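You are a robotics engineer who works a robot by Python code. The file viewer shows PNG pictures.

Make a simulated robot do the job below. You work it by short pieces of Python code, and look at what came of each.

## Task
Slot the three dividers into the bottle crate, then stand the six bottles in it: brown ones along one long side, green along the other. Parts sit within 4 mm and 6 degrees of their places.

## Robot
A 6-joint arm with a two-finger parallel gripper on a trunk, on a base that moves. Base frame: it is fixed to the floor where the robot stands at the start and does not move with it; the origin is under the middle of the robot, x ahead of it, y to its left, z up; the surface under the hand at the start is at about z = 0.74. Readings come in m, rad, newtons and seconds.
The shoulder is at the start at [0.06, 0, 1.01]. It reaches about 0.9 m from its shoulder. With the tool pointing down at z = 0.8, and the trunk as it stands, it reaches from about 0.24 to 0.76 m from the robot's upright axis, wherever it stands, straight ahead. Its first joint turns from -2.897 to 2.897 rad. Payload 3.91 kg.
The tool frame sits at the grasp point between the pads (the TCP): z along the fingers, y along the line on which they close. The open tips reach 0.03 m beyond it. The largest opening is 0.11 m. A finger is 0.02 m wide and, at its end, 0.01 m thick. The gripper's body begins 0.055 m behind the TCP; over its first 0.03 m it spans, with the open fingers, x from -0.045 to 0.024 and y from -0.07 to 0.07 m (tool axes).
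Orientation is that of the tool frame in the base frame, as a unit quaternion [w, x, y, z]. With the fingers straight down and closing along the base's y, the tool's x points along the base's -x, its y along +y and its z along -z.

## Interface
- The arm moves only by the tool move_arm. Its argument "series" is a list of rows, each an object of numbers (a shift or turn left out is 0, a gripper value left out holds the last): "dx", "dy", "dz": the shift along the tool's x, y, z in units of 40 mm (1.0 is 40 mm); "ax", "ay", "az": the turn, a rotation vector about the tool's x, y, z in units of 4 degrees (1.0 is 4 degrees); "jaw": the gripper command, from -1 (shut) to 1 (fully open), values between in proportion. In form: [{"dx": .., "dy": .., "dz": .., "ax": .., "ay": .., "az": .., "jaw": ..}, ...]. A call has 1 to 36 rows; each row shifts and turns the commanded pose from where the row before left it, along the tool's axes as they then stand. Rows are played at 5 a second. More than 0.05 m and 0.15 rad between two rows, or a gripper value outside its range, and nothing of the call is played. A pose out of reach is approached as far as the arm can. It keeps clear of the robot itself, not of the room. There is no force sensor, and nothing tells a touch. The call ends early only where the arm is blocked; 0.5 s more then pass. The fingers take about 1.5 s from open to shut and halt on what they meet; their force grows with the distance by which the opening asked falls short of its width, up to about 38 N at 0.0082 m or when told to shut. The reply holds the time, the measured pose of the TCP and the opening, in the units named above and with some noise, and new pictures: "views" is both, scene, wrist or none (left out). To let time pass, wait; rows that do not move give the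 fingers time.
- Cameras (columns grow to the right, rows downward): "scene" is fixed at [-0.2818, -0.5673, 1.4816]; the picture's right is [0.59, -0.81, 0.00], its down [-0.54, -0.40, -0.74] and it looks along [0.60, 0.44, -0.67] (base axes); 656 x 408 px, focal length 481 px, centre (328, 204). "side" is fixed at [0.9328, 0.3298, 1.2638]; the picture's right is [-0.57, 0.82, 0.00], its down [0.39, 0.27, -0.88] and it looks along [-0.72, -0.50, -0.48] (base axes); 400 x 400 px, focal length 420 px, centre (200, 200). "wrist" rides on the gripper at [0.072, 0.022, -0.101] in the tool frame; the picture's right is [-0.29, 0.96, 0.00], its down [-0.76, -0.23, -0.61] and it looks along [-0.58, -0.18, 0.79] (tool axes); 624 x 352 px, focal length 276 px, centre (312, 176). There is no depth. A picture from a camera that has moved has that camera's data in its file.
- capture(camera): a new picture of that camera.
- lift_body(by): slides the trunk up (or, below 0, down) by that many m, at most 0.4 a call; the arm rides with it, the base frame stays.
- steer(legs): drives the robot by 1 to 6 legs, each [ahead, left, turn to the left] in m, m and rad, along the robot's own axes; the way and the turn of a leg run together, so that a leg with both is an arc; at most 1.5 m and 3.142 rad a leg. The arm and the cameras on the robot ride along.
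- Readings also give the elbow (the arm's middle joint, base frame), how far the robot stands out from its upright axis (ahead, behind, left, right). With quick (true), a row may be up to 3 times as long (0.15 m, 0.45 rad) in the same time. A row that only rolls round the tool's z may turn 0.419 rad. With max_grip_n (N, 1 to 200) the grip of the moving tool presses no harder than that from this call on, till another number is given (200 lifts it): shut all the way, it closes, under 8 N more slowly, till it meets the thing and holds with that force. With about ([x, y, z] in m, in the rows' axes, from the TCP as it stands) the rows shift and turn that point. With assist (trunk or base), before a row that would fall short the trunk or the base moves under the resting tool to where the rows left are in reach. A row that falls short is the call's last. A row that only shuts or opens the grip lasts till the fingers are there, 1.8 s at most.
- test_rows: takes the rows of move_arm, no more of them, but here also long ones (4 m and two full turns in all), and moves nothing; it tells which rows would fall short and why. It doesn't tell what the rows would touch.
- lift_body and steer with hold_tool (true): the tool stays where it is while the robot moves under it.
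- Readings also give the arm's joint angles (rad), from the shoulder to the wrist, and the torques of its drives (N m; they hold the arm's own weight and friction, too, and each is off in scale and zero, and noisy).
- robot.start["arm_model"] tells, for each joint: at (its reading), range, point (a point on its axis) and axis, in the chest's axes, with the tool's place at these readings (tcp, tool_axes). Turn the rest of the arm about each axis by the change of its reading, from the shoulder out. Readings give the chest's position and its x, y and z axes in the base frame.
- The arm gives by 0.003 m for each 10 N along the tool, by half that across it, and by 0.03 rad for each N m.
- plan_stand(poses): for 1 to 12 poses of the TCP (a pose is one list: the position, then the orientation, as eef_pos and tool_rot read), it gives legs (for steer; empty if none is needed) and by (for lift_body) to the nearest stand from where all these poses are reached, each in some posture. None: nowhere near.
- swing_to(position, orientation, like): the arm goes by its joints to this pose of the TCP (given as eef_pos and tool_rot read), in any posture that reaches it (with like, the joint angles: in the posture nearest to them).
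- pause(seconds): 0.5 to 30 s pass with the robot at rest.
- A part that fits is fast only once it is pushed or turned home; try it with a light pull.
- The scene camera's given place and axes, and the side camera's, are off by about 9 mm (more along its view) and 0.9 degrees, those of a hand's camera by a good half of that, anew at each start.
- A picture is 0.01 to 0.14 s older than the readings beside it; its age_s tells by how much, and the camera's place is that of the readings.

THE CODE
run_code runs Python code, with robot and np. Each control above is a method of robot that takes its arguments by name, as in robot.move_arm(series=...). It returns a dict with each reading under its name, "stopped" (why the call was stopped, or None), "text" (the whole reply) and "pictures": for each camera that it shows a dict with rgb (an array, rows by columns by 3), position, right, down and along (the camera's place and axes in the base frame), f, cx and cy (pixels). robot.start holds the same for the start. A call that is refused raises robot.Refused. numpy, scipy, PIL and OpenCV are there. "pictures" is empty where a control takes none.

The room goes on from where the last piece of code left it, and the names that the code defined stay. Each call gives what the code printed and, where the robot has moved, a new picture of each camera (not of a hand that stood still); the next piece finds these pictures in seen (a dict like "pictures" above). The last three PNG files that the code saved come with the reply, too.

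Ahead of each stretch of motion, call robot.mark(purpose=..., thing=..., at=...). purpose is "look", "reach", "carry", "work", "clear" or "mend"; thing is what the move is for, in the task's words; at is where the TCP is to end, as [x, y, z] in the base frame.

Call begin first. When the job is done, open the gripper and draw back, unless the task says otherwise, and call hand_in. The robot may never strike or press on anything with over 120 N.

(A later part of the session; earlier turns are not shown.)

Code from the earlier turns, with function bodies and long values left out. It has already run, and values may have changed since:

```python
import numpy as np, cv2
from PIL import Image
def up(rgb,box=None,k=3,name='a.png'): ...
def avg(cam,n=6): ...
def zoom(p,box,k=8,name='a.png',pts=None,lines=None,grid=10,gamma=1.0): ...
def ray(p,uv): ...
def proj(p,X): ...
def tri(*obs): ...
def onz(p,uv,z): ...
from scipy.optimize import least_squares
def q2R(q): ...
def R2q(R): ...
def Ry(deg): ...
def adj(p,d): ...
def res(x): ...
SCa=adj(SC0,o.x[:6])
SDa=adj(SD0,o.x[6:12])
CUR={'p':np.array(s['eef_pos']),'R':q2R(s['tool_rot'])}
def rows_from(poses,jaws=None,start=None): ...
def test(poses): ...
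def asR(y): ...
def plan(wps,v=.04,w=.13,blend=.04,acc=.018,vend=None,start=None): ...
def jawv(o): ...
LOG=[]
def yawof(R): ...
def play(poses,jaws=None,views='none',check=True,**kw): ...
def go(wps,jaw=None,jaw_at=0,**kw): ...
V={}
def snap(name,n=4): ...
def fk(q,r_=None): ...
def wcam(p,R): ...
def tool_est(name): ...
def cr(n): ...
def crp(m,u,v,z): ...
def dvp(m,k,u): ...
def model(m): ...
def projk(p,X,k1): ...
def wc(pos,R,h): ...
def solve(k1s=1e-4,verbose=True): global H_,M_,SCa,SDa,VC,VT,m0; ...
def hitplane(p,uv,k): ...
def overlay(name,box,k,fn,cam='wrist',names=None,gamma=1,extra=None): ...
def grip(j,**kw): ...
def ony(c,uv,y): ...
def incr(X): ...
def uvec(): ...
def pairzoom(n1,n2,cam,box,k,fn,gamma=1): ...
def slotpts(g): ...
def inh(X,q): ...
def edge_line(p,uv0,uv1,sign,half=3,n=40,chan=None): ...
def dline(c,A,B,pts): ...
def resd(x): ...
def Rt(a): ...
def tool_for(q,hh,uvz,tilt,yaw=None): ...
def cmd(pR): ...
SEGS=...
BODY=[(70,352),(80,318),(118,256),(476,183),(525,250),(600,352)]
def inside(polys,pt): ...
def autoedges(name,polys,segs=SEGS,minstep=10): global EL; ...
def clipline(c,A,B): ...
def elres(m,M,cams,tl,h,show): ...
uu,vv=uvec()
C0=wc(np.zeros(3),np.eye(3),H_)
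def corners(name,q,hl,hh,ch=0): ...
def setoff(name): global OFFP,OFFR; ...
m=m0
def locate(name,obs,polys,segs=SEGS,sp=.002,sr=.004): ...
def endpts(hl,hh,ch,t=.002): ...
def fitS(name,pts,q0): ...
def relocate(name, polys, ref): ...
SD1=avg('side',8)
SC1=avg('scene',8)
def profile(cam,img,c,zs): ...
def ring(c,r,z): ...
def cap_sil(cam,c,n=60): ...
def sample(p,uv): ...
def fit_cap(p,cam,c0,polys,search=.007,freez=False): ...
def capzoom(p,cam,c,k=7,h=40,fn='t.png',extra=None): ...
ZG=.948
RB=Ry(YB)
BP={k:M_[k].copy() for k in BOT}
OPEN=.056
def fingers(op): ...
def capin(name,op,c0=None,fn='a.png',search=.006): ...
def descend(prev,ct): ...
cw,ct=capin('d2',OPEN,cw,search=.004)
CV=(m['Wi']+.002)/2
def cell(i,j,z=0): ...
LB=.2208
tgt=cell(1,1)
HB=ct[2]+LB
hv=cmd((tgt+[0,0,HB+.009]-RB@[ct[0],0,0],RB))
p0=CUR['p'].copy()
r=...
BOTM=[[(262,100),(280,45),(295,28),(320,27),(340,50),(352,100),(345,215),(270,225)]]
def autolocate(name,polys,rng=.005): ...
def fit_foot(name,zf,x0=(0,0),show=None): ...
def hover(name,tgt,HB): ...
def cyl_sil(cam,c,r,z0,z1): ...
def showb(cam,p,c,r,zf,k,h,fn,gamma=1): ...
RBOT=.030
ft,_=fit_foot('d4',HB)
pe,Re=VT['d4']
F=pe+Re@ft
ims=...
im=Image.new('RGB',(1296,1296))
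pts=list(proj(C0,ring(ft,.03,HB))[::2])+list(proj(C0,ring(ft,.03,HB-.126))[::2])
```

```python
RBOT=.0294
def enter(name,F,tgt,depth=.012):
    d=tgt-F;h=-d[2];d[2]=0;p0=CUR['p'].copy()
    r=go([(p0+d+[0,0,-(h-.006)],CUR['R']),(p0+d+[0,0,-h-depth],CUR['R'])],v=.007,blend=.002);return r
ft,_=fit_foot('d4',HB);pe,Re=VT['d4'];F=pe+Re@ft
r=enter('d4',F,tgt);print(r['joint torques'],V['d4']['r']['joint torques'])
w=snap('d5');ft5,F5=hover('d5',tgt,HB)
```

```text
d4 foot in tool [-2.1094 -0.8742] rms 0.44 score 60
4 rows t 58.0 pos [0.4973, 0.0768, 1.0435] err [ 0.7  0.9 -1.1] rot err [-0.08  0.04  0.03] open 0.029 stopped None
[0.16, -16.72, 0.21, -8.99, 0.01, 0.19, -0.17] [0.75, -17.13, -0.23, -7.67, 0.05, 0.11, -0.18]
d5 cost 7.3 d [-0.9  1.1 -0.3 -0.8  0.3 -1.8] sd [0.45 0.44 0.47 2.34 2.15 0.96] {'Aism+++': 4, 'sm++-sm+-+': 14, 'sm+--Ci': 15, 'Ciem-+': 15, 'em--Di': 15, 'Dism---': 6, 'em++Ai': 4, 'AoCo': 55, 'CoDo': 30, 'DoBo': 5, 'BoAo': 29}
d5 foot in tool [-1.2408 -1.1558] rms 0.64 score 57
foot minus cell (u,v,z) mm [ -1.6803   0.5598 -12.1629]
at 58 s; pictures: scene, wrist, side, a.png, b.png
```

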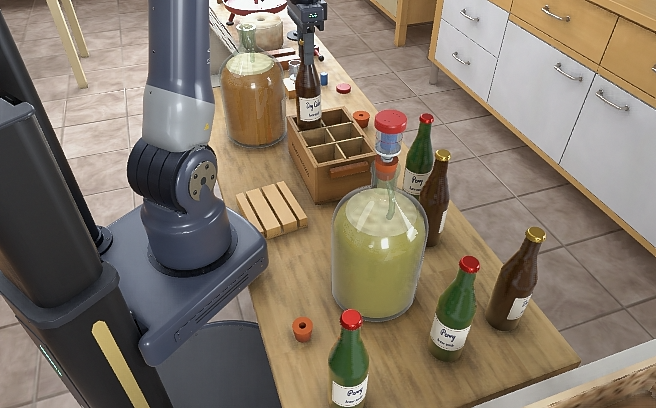

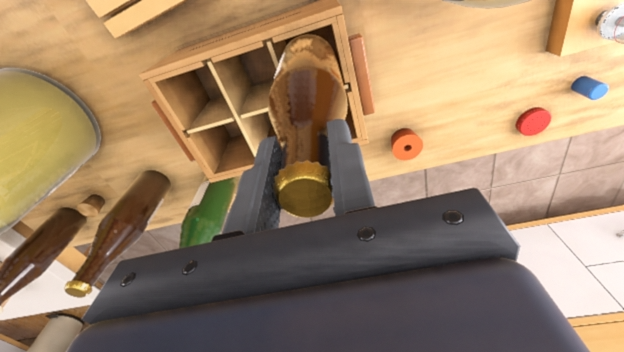

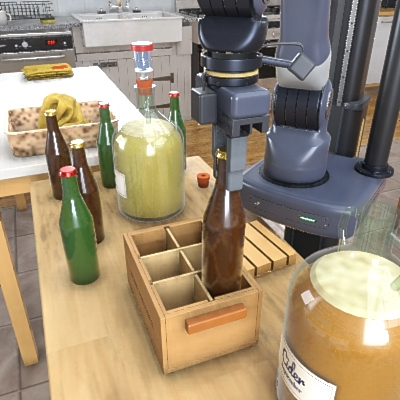

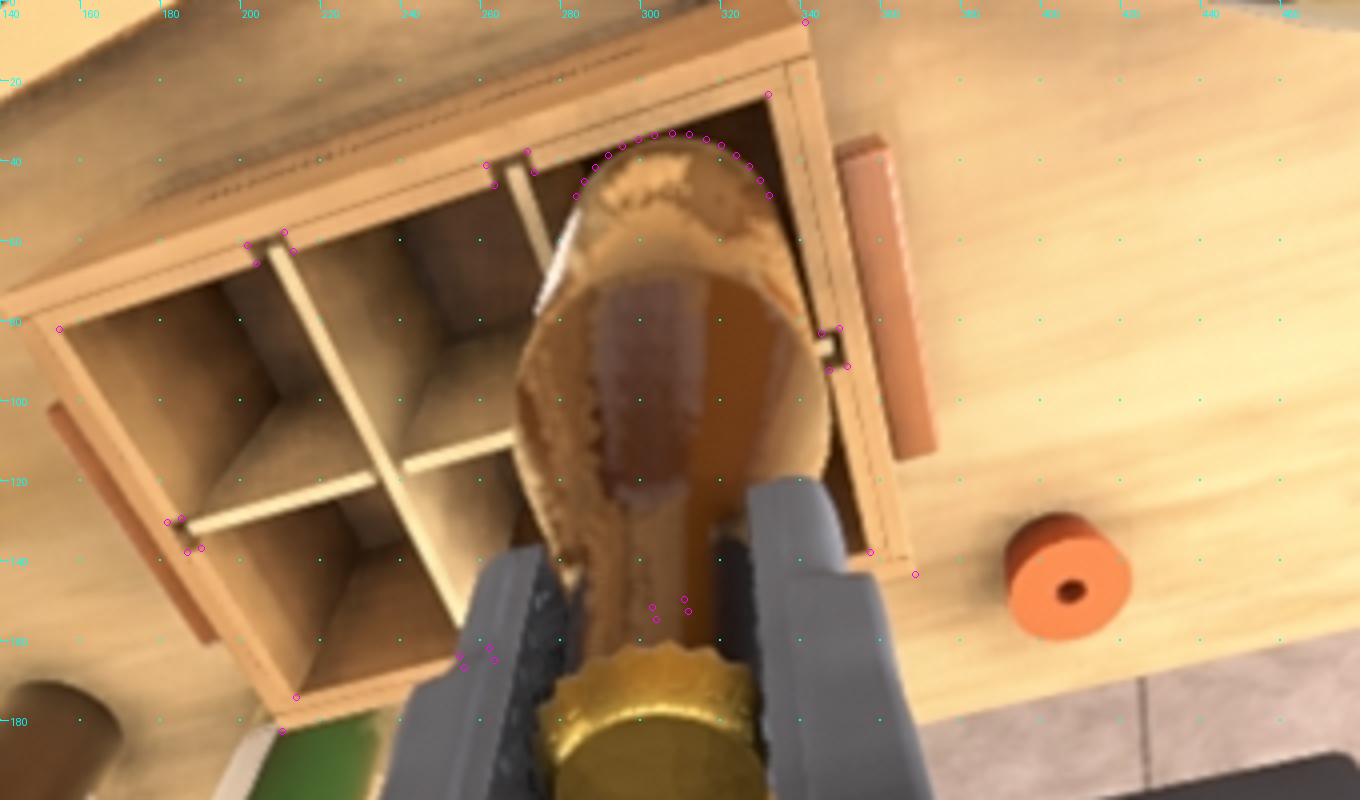

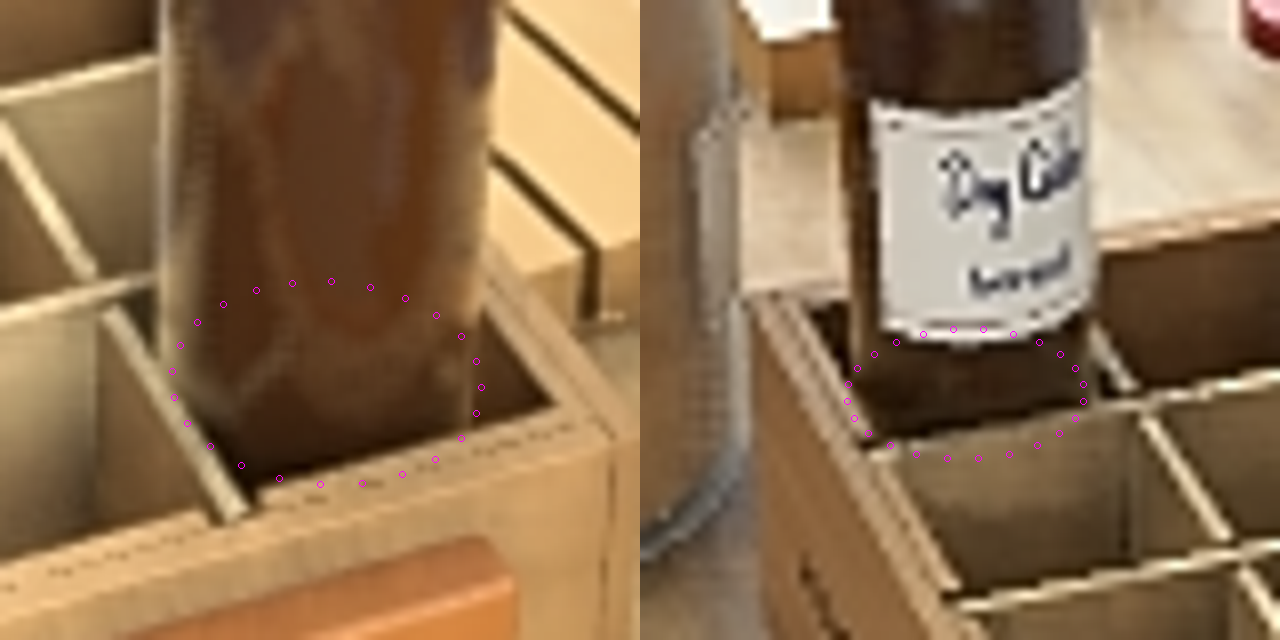

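```python
def setdown(name,zgrasp,d=np.zeros(3)):
    p0=CUR['p'].copy();dz=zgrasp+.0055-VT[name][0][2]
    return go([(p0+d+[0,0,dz+.01],CUR['R']),(p0+d+[0,0,dz],CUR['R'],.005)],v=.022,acc=.01,blend=.001)
zg=(tool_est('d2')[0][2]+tool_est('d3')[0][2])/2
r=setdown('d5',zg,uu*.0005);print(r['joint torques'],zg)
w=snap('d6');pairzoom('d5','d6','wrist',(250,15,365,235),4.5,'a.png')
```

```text
7 rows t 59.7 pos [0.4979, 0.0762, 0.9594] err [ 1.  -0.1  3.8] rot err [-0.01 -0.1   0.03] open 0.029 stopped None
[-1.38, -11.54, 0.18, -2.93, 0.14, -0.17, -0.12] 0.9490435122323404
at 60 s; pictures: scene, wrist, side, a.png
```

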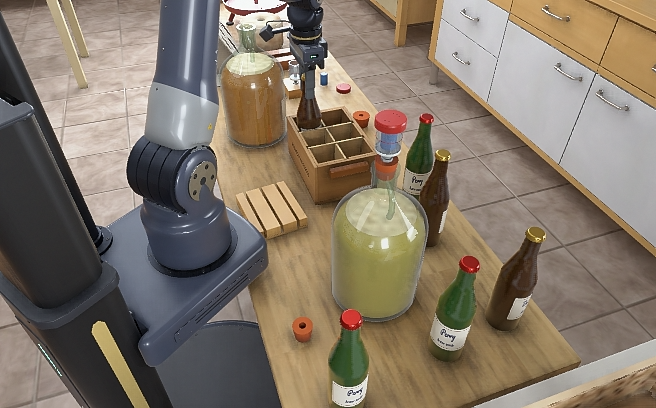

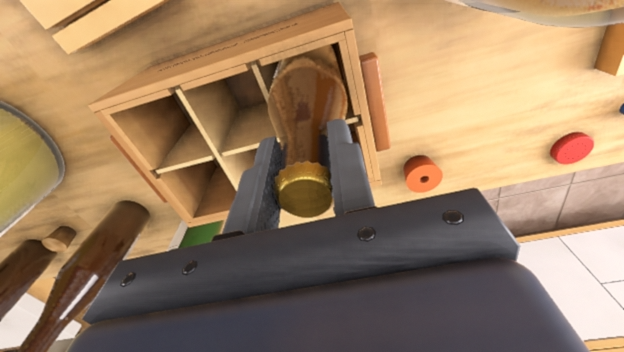

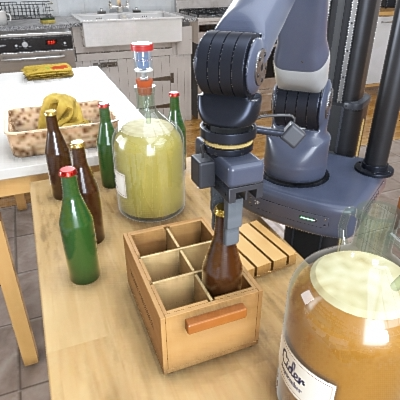

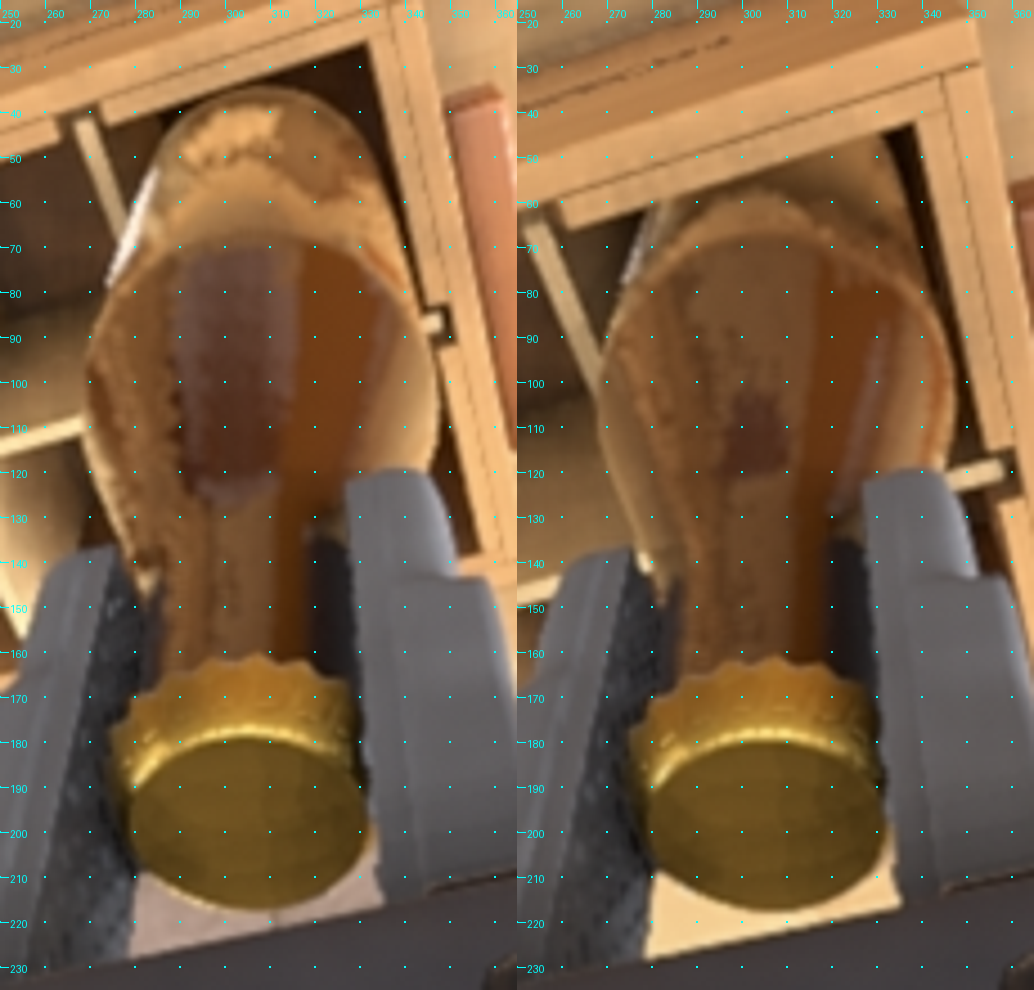

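```python
def release_and_reach(thing_done,key,thing,via=(),zt_=1.03):
    p0=CUR['p'].copy();Rn=CUR['R'].copy()
    b=BP[key];tg=cmd((np.array([b[0],b[1],1.012]),RB))
    way=[(np.array([p0[0],p0[1],zt_+.012]),Rn)]+[(np.array(v),tg[1]) for v in via]+[(np.array([tg[0][0],tg[0][1],zt_]),tg[1]),tg+(.02,)]
    t=robot.test_rows(series=rows_from(plan(way,blend=.025))[:36])['text'];assert 'every' in t,t
    robot.mark(purpose='clear',thing=thing_done,at=[p0[0],p0[1],zt_])
    grip(jawv(OPEN))
    robot.mark(purpose='reach',thing=thing,at=[b[0],b[1],ZG])
    return go(way,blend=.025,v=.045)
OFFP=np.array([0,-.002,-.0005]);OFFR=np.radians([-.05,0,0])
r=release_and_reach('brown bottle','g3','green bottle')
w=snap('e1');cw,ct=capin('e1',OPEN,BP['g3'])
```

```text
t 60.4 open 0.0558 [0.4967, 0.0773, 0.9541] None
11 rows t 63.8 pos [0.5282, -0.2156, 1.0081] err [ 3.7  0.9 -4.4] rot err [ 0.08  0.44 -0.34] open 0.0558 stopped None
e1 cap (array([ 0.5245, -0.2191,  0.9645]), 74, 0.86, 0.61) in tool [ 0.6566 -4.5641 44.0146]
at 64 s; pictures: scene, wrist, side, a.png
```

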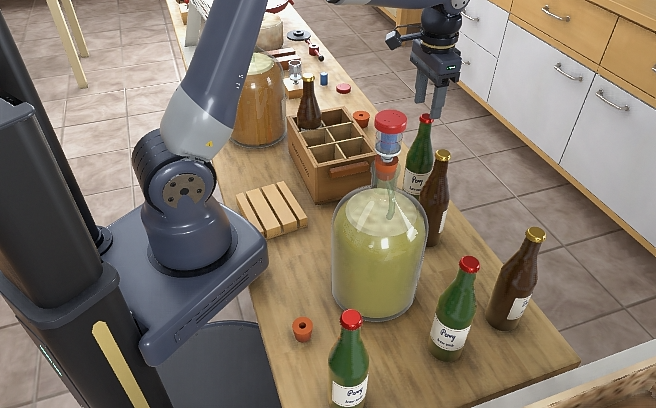

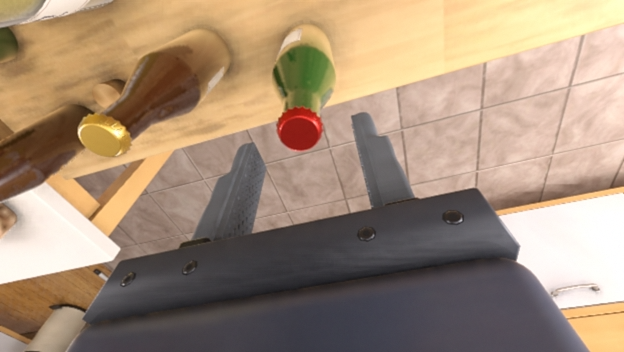

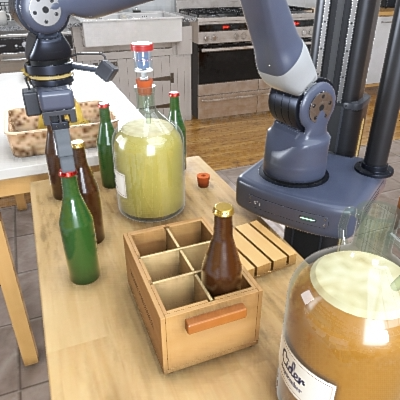

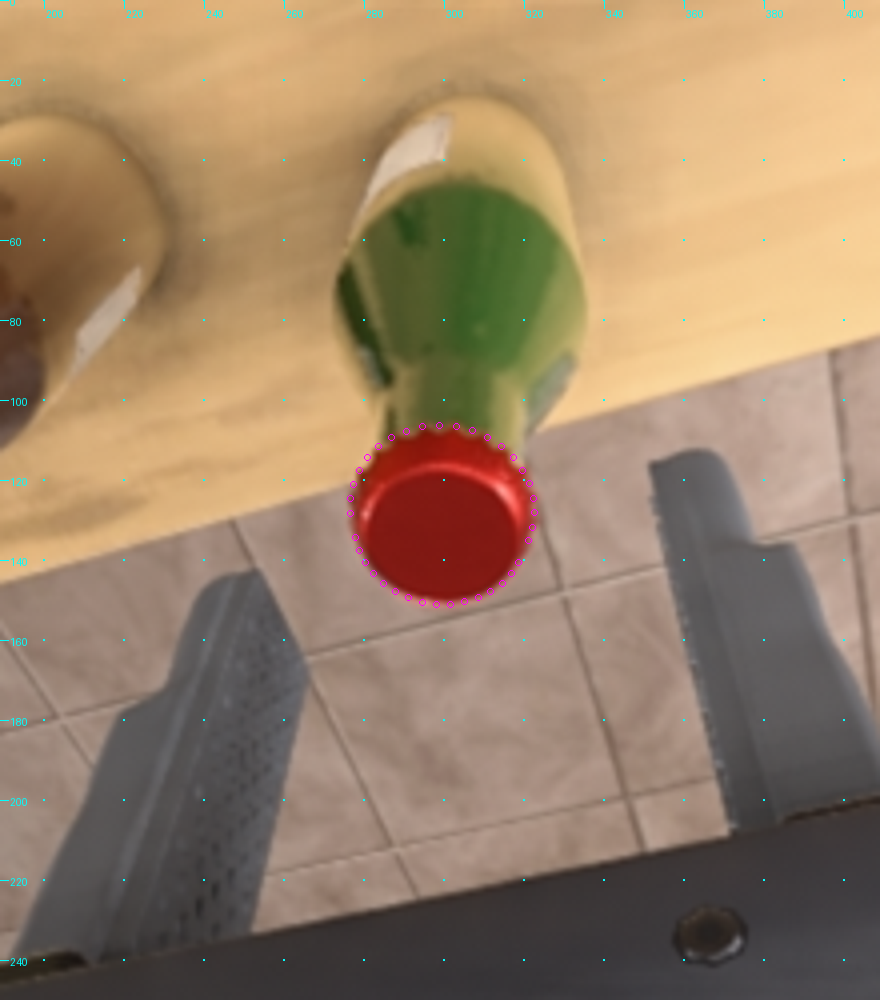

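```python
print(fk(r['joint angles'],r)[0],r['chest position'],r['robot x, y, heading'])
r=descend('e1',ct*.85)
w=snap('e2');cw,ct=capin('e2',OPEN,cw,search=.004)
```

```text
[ 0.5269 -0.2143  1.0092] [0.0006, 0.0004, 1.0093] [-0.0014, 0.0026, 0.004]
4 rows t 65.1 pos [0.5243, -0.2186, 0.9513] err [ 2.4  0.8 -1.5] rot err [ 0.08  0.44 -0.34] open 0.0558 stopped None
e2 cap (array([ 0.5239, -0.2199,  0.9645]), 74, 0.8, 0.09) in tool [ -0.457   -0.7396 -12.4744]
at 65 s; pictures: scene, wrist, side, a.png
```

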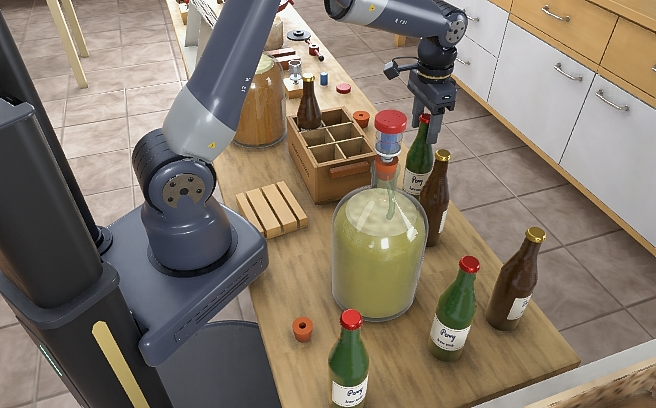

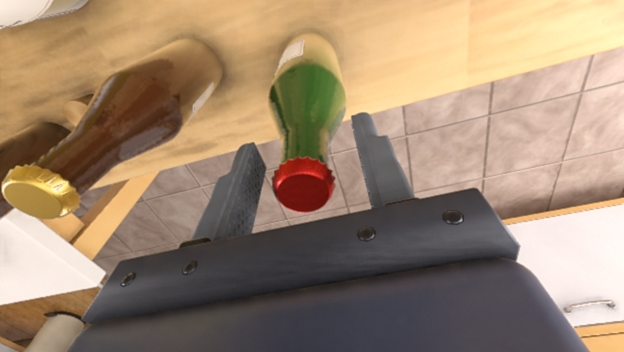

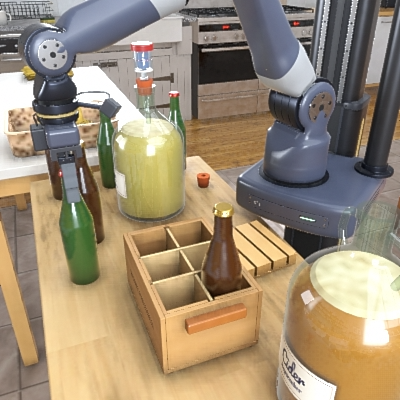

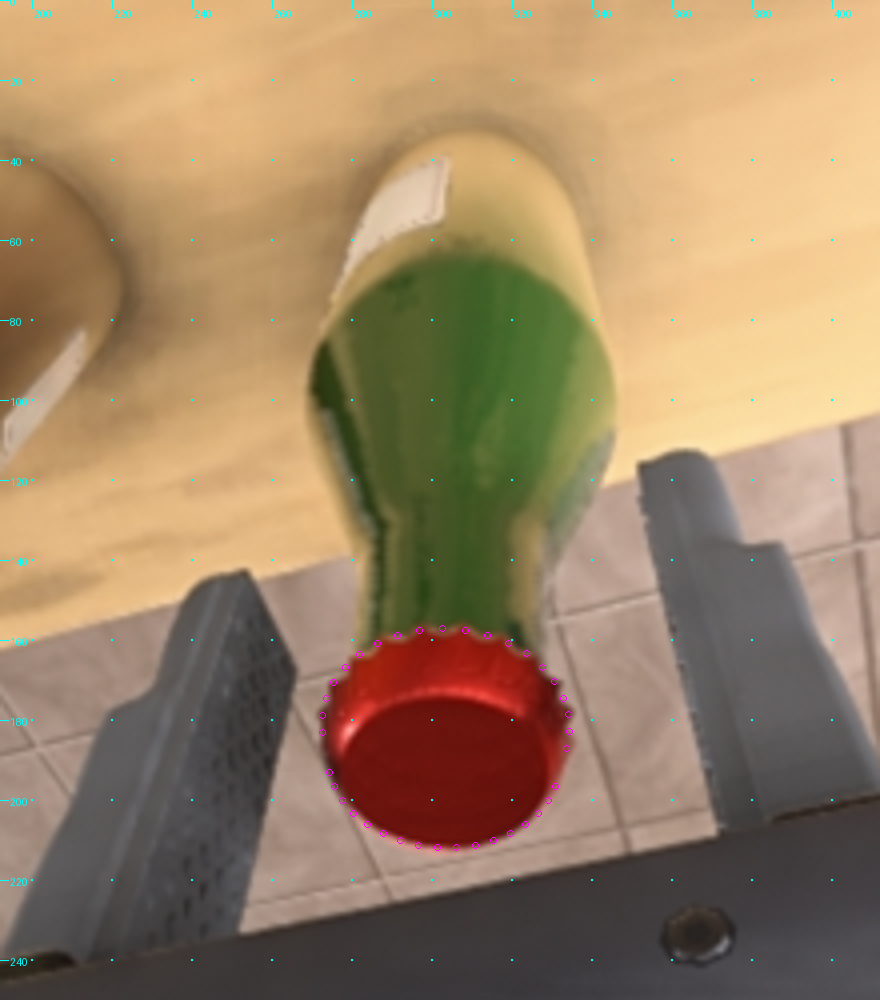

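```python
def pick_carry(pre,nm,ct,ij,thing,via=(),offp=(.0016,.0018,-.001)):
    global tgt,HB,zg,OFFP
    zg=tool_est(pre)[0][2];tgt=cell(*ij);HB=ct[2]+LB
    hv=(tgt+[0,0,HB+.010]-RB@[ct[0]-.0005,-.0005,0]-np.array(offp),CUR['R'].copy())
    p0=CUR['p'].copy();zc=1.09+(zg-.949)
    way=[(p0+[0,0,.02],CUR['R'],.012),([p0[0],p0[1],zc],hv[1])]+[([v[0],v[1],zc],hv[1]) for v in via]+[([hv[0][0],hv[0][1],zc],hv[1]),hv+(.012,)]
    ps=plan(way,v=.037,acc=.012,blend=.035);assert len(ps)<=36,len(ps)
    t=robot.test_rows(series=rows_from(ps))['text'];assert 'every' in t,t
    r=grip(-1);assert .025<r['opening']<.033
    robot.mark(purpose='carry',thing=thing,at=[tgt[0],tgt[1],zg+.009])
    r=play(ps);print(r['joint torques']);snap(nm);return hover(nm,tgt,HB)
ft,F=pick_carry('e2','e4',ct,(1,-1),'green bottle')
```

```text
t 65.8 open 0.0278 [0.5244, -0.2182, 0.9518] None
15 rows t 69.8 pos [0.5561, 0.0351, 1.0693] err [ 2.3 -2.6 -0.9] rot err [ 0.06 -0.03 -0.23] open 0.0275 stopped None
[0.52, -20.08, 0.28, -8.57, 0.06, 0.18, -0.13]
e4 cost 8.6 d [-1.3  1.3 -0.   0.  -0.9 -0. ] sd [0.63 0.56 0.46 2.32 2.42 1.53] {'Ciem-+': 15, 'em--Di': 15, 'Dism---': 15, 'sm--+sm-+-': 5, 'Biem+-': 6, 'CoDo': 32, 'DoBo': 21, 'BoAo': 20}
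e4 foot in tool [-2.2782  0.1003] rms 0.25 score 56
foot minus cell (u,v,z) mm [-2.5773 -3.2858 10.2338]
at 70 s; pictures: scene, wrist, side, a.png, b.png
```

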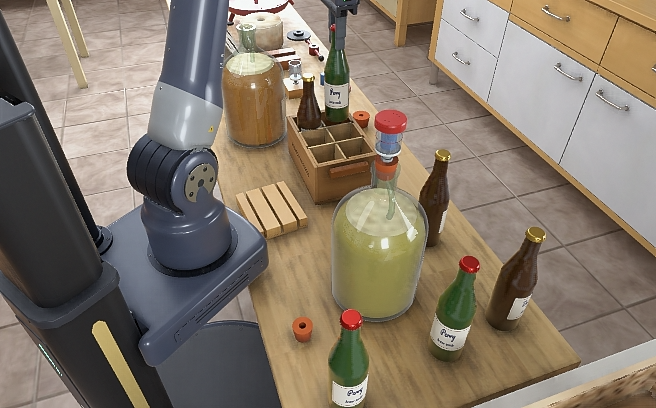

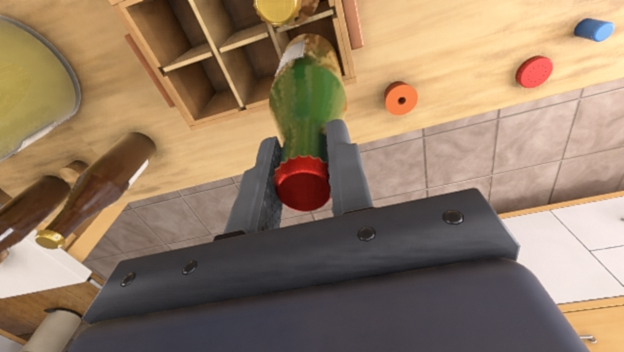

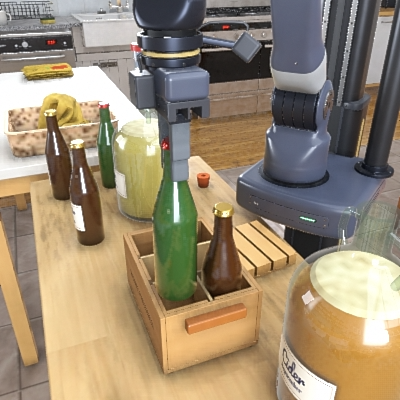

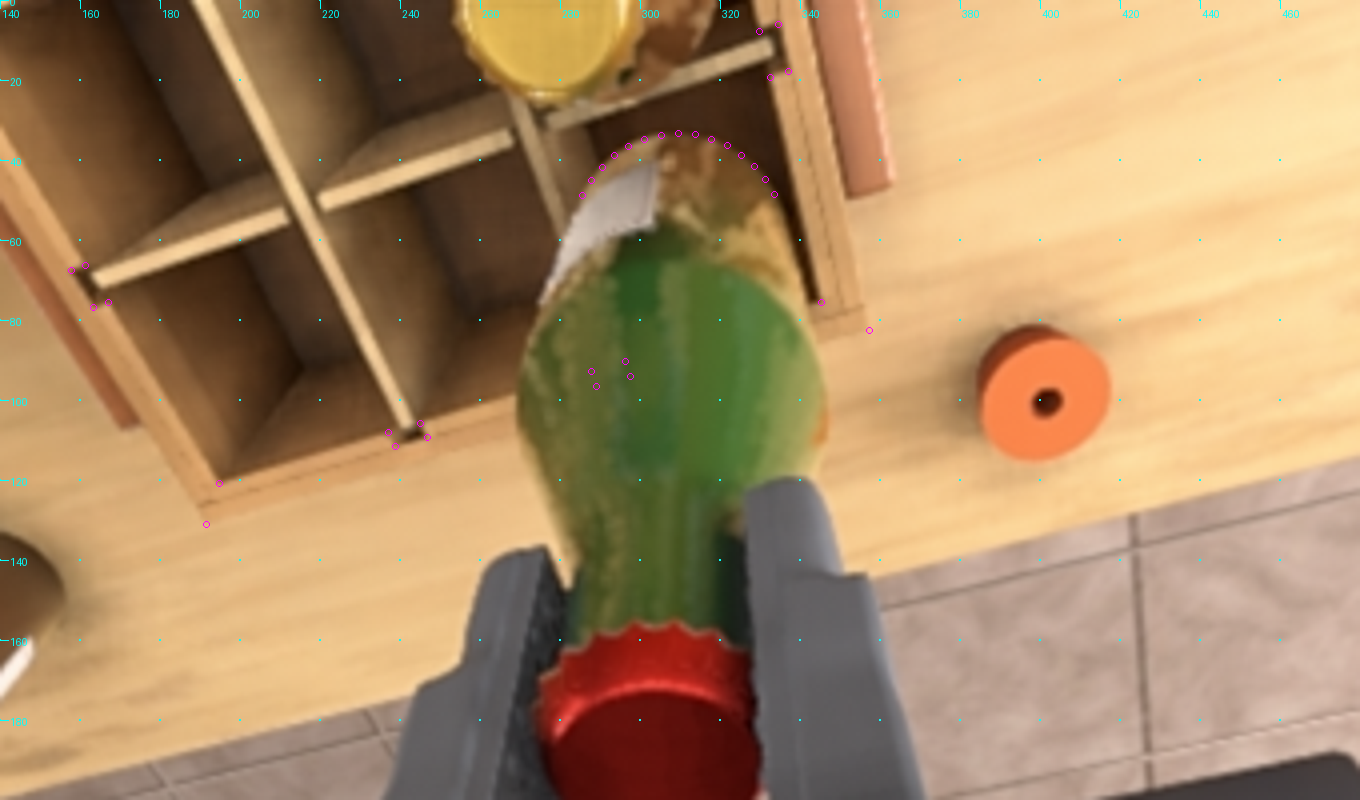

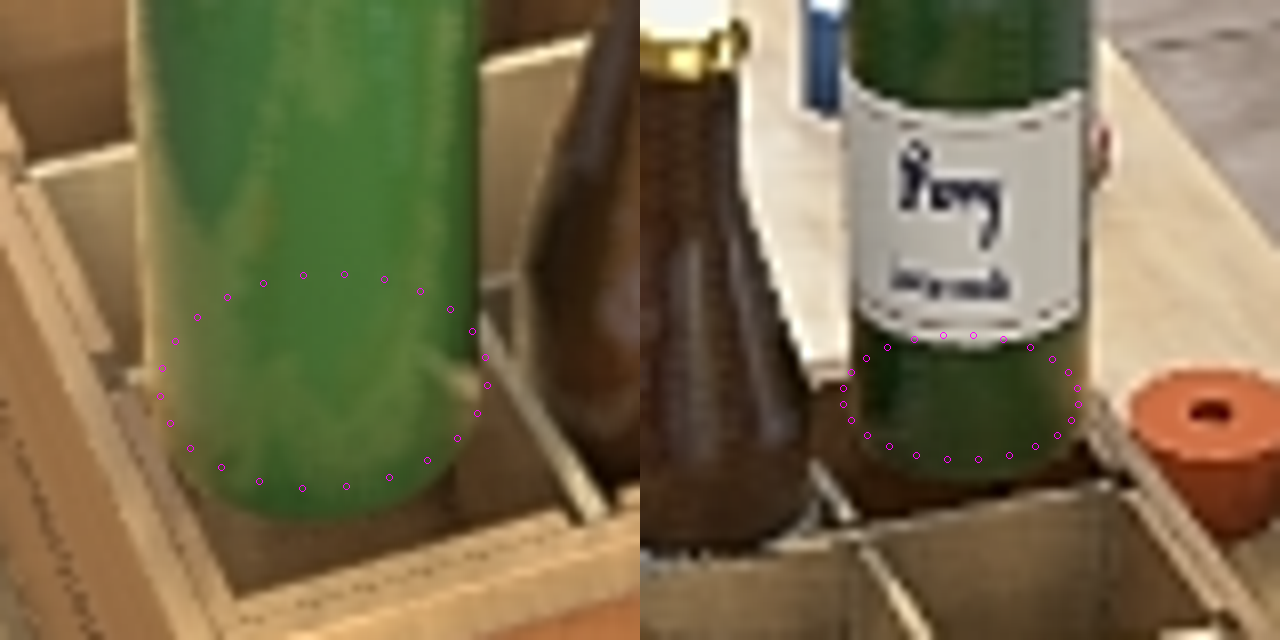

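```python
LB=.2243;HB=ct[2]+LB
ft,_=fit_foot('e4',HB);pe,Re=VT['e4'];F=pe+Re@ft;print((incr(F)-incr(tgt))*1000)
def trim(F,tgt,k=.9,h=.003):
    d=(tgt-F)*k;d[2]=min(0,tgt[2]+h-F[2]);return play([(CUR['p']+d,CUR['R'])])
r=trim(F,tgt);snap('e5');ft,F=hover('e5',tgt,HB)
```

```text
e4 foot in tool [-2.8226 -0.0675] rms 0.3 score 56
[-2.7413 -3.8305  6.7336]
1 rows t 70.4 pos [0.5544, 0.0394, 1.0651] err [ 2.1 -2.3 -1.3] rot err [-0.02  0.11 -0.23] open 0.0275 stopped None
e5 cost 8.3 d [-1.   1.6  0.3 -0.3 -1.3 -0.3] sd [0.64 0.55 0.43 2.34 2.52 1.41] {'sm+--Ci': 7, 'Ciem-+': 15, 'em--Di': 15, 'Dism---': 15, 'sm--+sm-+-': 5, 'Biem+-': 4, 'CoDo': 32, 'DoBo': 19, 'BoAo': 22}
e5 foot in tool [-2.8318 -0.3979] rms 0.56 score 57
foot minus cell (u,v,z) mm [-0.2556  0.1674  2.969 ]
at 70 s; pictures: scene, wrist, side, a.png, b.png
```

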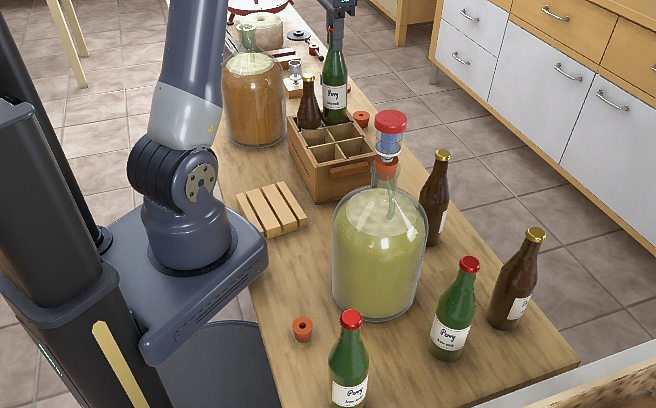

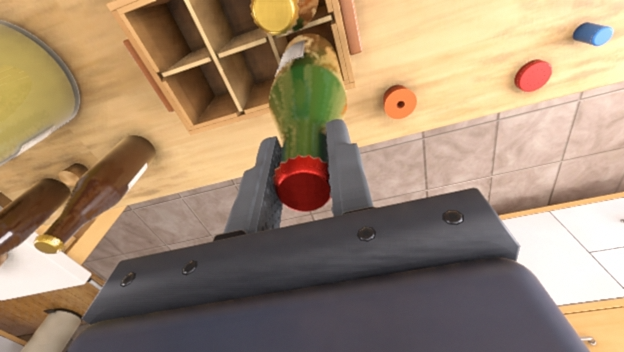

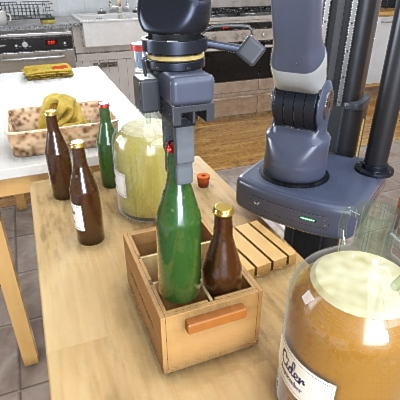

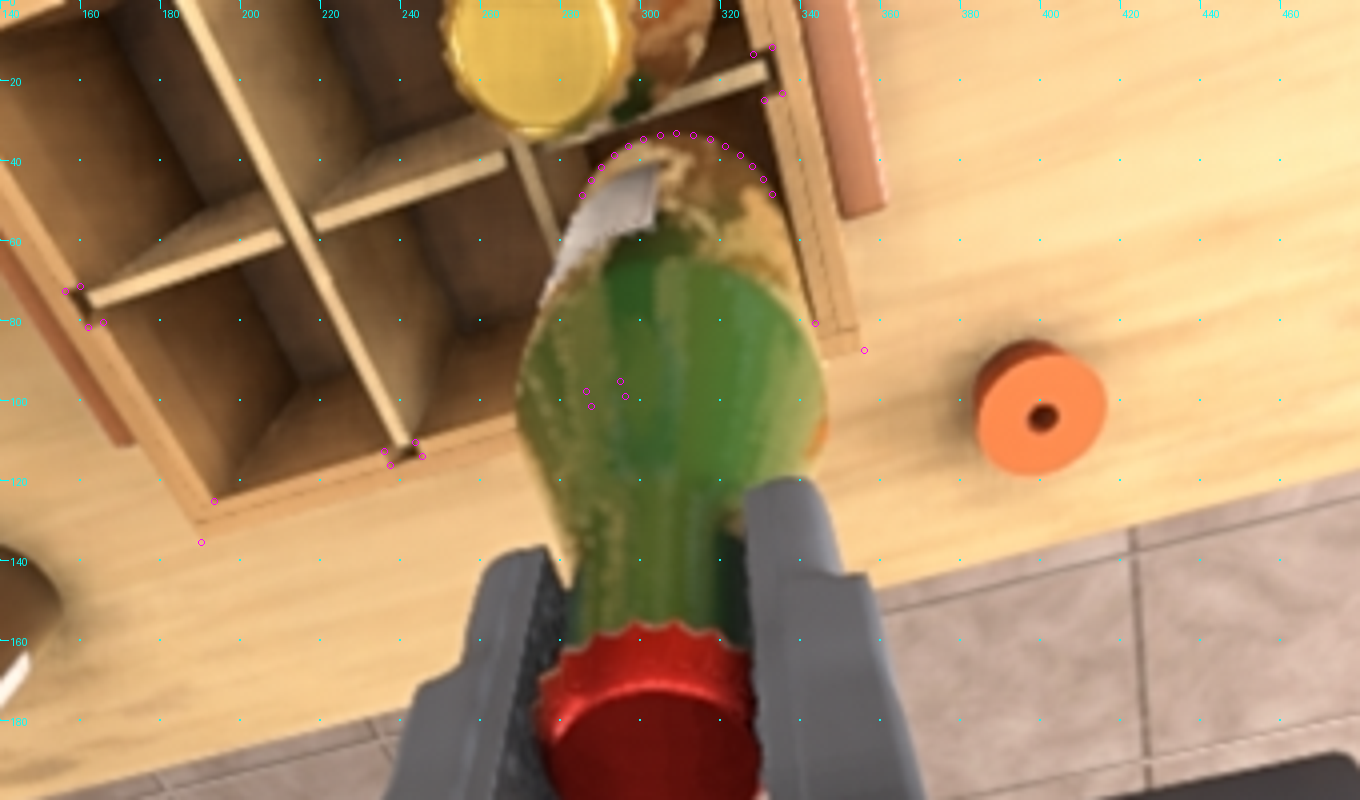

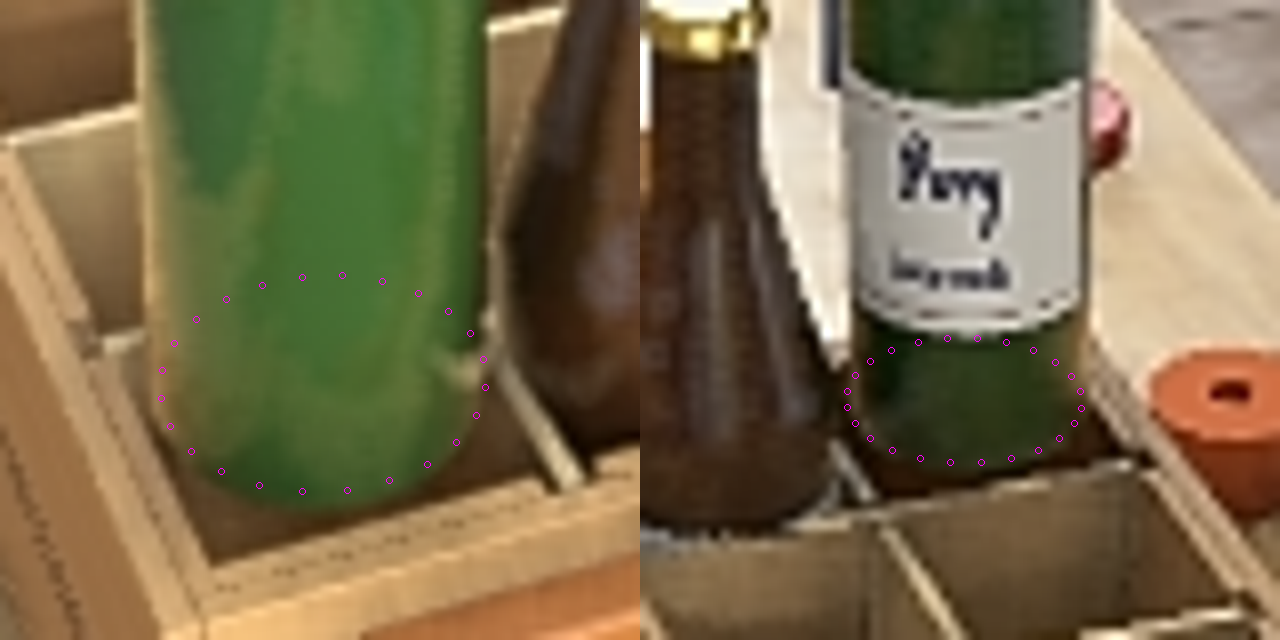

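```python
def insert(name,F,tgt,k=.6):
    r0=LOG[-1];p0=CUR['p'].copy();d=(tgt-F)*k;h=F[2]-tgt[2];d[2]=0
    if np.linalg.norm(d)<.0005: d*=0
    r=go([(p0+d+[0,0,-min(h/2,.003)],CUR['R']),(p0+d+[0,0,-h-.013],CUR['R'])],v=.008,blend=.002)
    dz=(r['eef_pos'][2]-r0['eef_pos'][2])-(CUR['p'][2]-p0[2]);dt=np.array(r['joint torques'])-r0['joint torques'];print('lag',dz,dt)
    if dz>.004 or dt[1]>3.5 or r['stopped']: print('BLOCKED?');return None
    p1=CUR['p'].copy();dzz=(zg+.008-VT[name][0][2])-(p1[2]-p0[2])
    r=go([(p1+[0,0,dzz+.01],CUR['R']),(p1+[0,0,dzz],CUR['R'],.005)],v=.022,acc=.01,blend=.001)
    print(np.array(r['joint torques'])-r0['joint torques'],'above grasp',r['eef_pos'][2]-zg);return r
r=insert('e5',F,tgt);w=snap('e6')
```

```text
3 rows t 71.3 pos [0.5539, 0.0414, 1.05] err [ 1.6 -0.3 -0.5] rot err [-0.02  0.11 -0.23] open 0.0275 stopped None
lag 0.0008689573735871647 [-0.25  0.79  0.26 -0.3   0.    0.01  0.04]
7 rows t 73.0 pos [0.5544, 0.0395, 0.9631] err [ 2.1 -2.2  2.3] rot err [ 0.09  0.08 -0.23] open 0.0275 stopped None
[ 0.89  3.42  0.1   3.19  0.05  0.08 -0.04] above grasp 0.011073536765041747
at 73 s; pictures: scene, wrist, side
```

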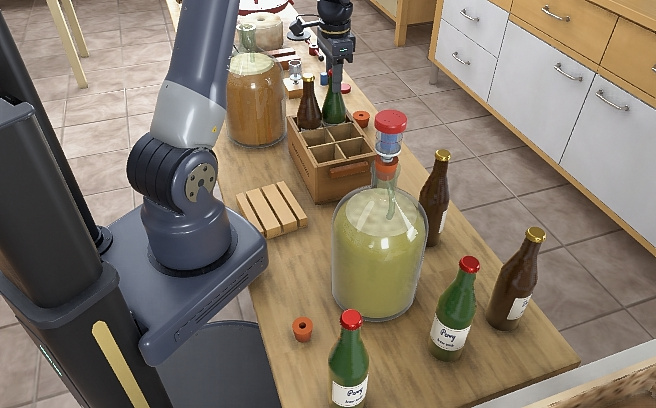

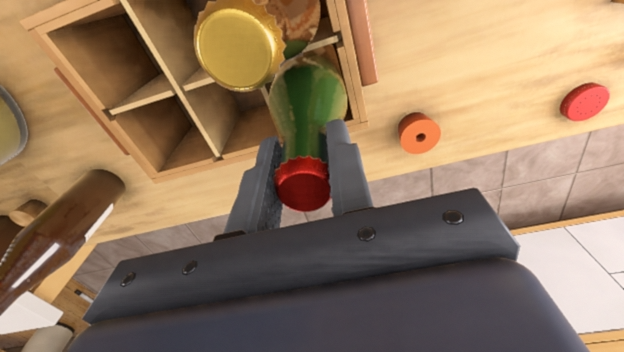

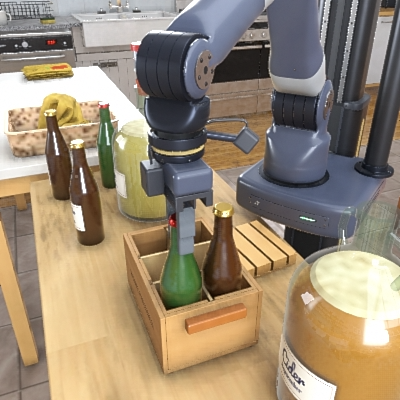

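```python
OFFP=np.array([.0012,-.001,-.001]);OFFR=np.radians([0,.1,-.15])
r=release_and_reach('green bottle','b2','brown bottle')
w=snap('f1');cw,ct=capin('f1',OPEN,BP['b2'])
```

```text
t 73.8 open 0.0559 [0.5531, 0.0405, 0.9602] None
13 rows t 77.6 pos [0.4274, -0.3051, 1.0136] err [0.5 0.3 0.6] rot err [ 0.14  0.18 -0.38] open 0.0559 stopped None
f1 cap (array([ 0.4274, -0.3049,  0.9645]), 74, 0.78, 0.34) in tool [-0.251   0.8083 48.1924]
at 78 s; pictures: scene, wrist, side, a.png
```

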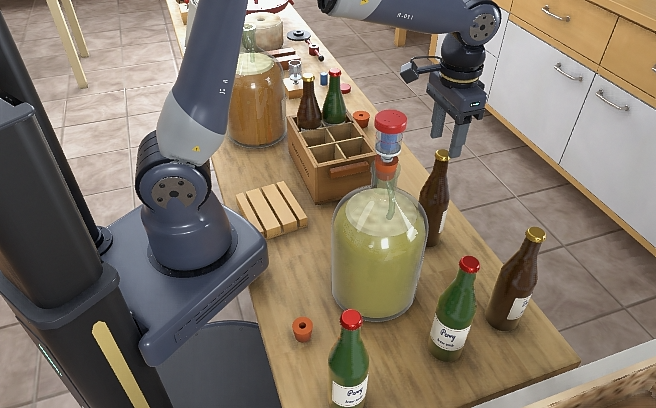

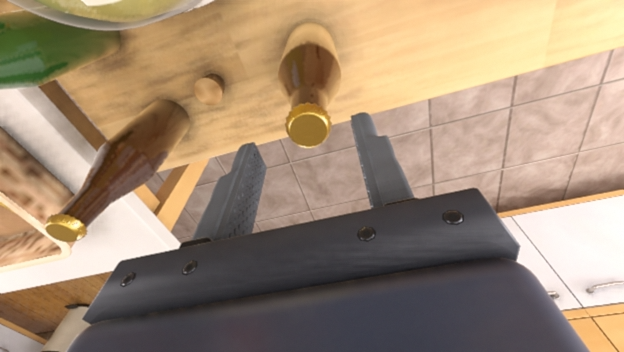

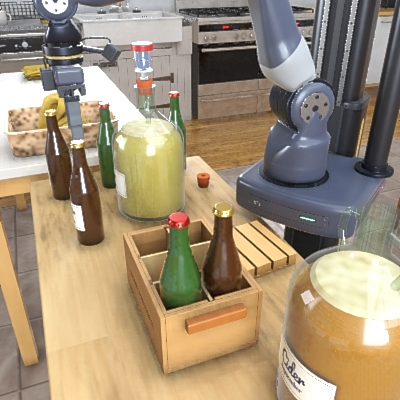

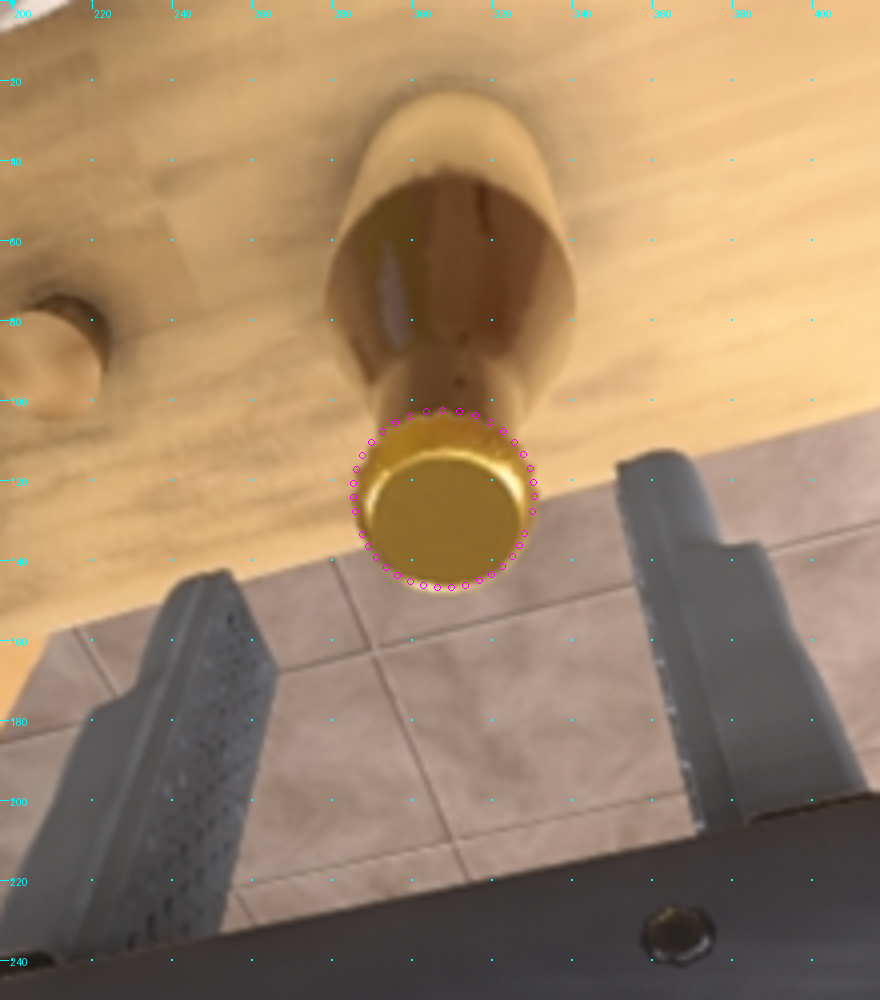

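```python
r=descend('f1',ct*.6)
w=snap('f2');cw,ct=capin('f2',OPEN,cw,search=.004,fn='c.png')
assert abs(ct[1])<.0025 and abs(ct[0])<.004
ft,F=pick_carry('f2','f4',ct,(0,1),'brown bottle',offp=(.0012,.0005,-.003))
```

```text
4 rows t 78.7 pos [0.429, -0.3051, 0.9473] err [ 1.7 -0.  -1.8] rot err [ 0.14  0.18 -0.38] open 0.0559 stopped None
f2 cap (array([ 0.4282, -0.3059,  0.9645]), 69, 0.77, 0.09) in tool [  0.8906  -0.5549 -16.7297]
t 79.7 open 0.0298 [0.4289, -0.3052, 0.9478] None
17 rows t 84.3 pos [0.4636, 0.018, 1.07] err [ 2.3 -1.2 -1.4] rot err [-0.08  0.24 -0.49] open 0.0297 stopped None
[-0.7, -13.72, 0.28, -8.91, 0.02, 0.08, -0.09]
f4 cost 31.7 d [-0.3  0.5  0.4  0.5 -0.4 -1.4] sd [0.48 0.58 0.26 2.38 2.07 1.08] {'Aism+++': 7, 'sm++-sm+-+': 11, 'sm+--Ci': 15, 'Ciem-+': 15, 'em--Di': 10, 'sm-++Bi': 8, 'Biem+-': 6, 'em++Ai': 10, 'AoCo': 35, 'CoDo': 27, 'DoBo': 8, 'BoAo': 30}
f4 foot in tool [-1.1386 -0.7402] rms 0.27 score 60
foot minus cell (u,v,z) mm [-2.2041 -2.3243 12.4609]
at 84 s; pictures: scene, wrist, side, c.png, a.png, b.png
```

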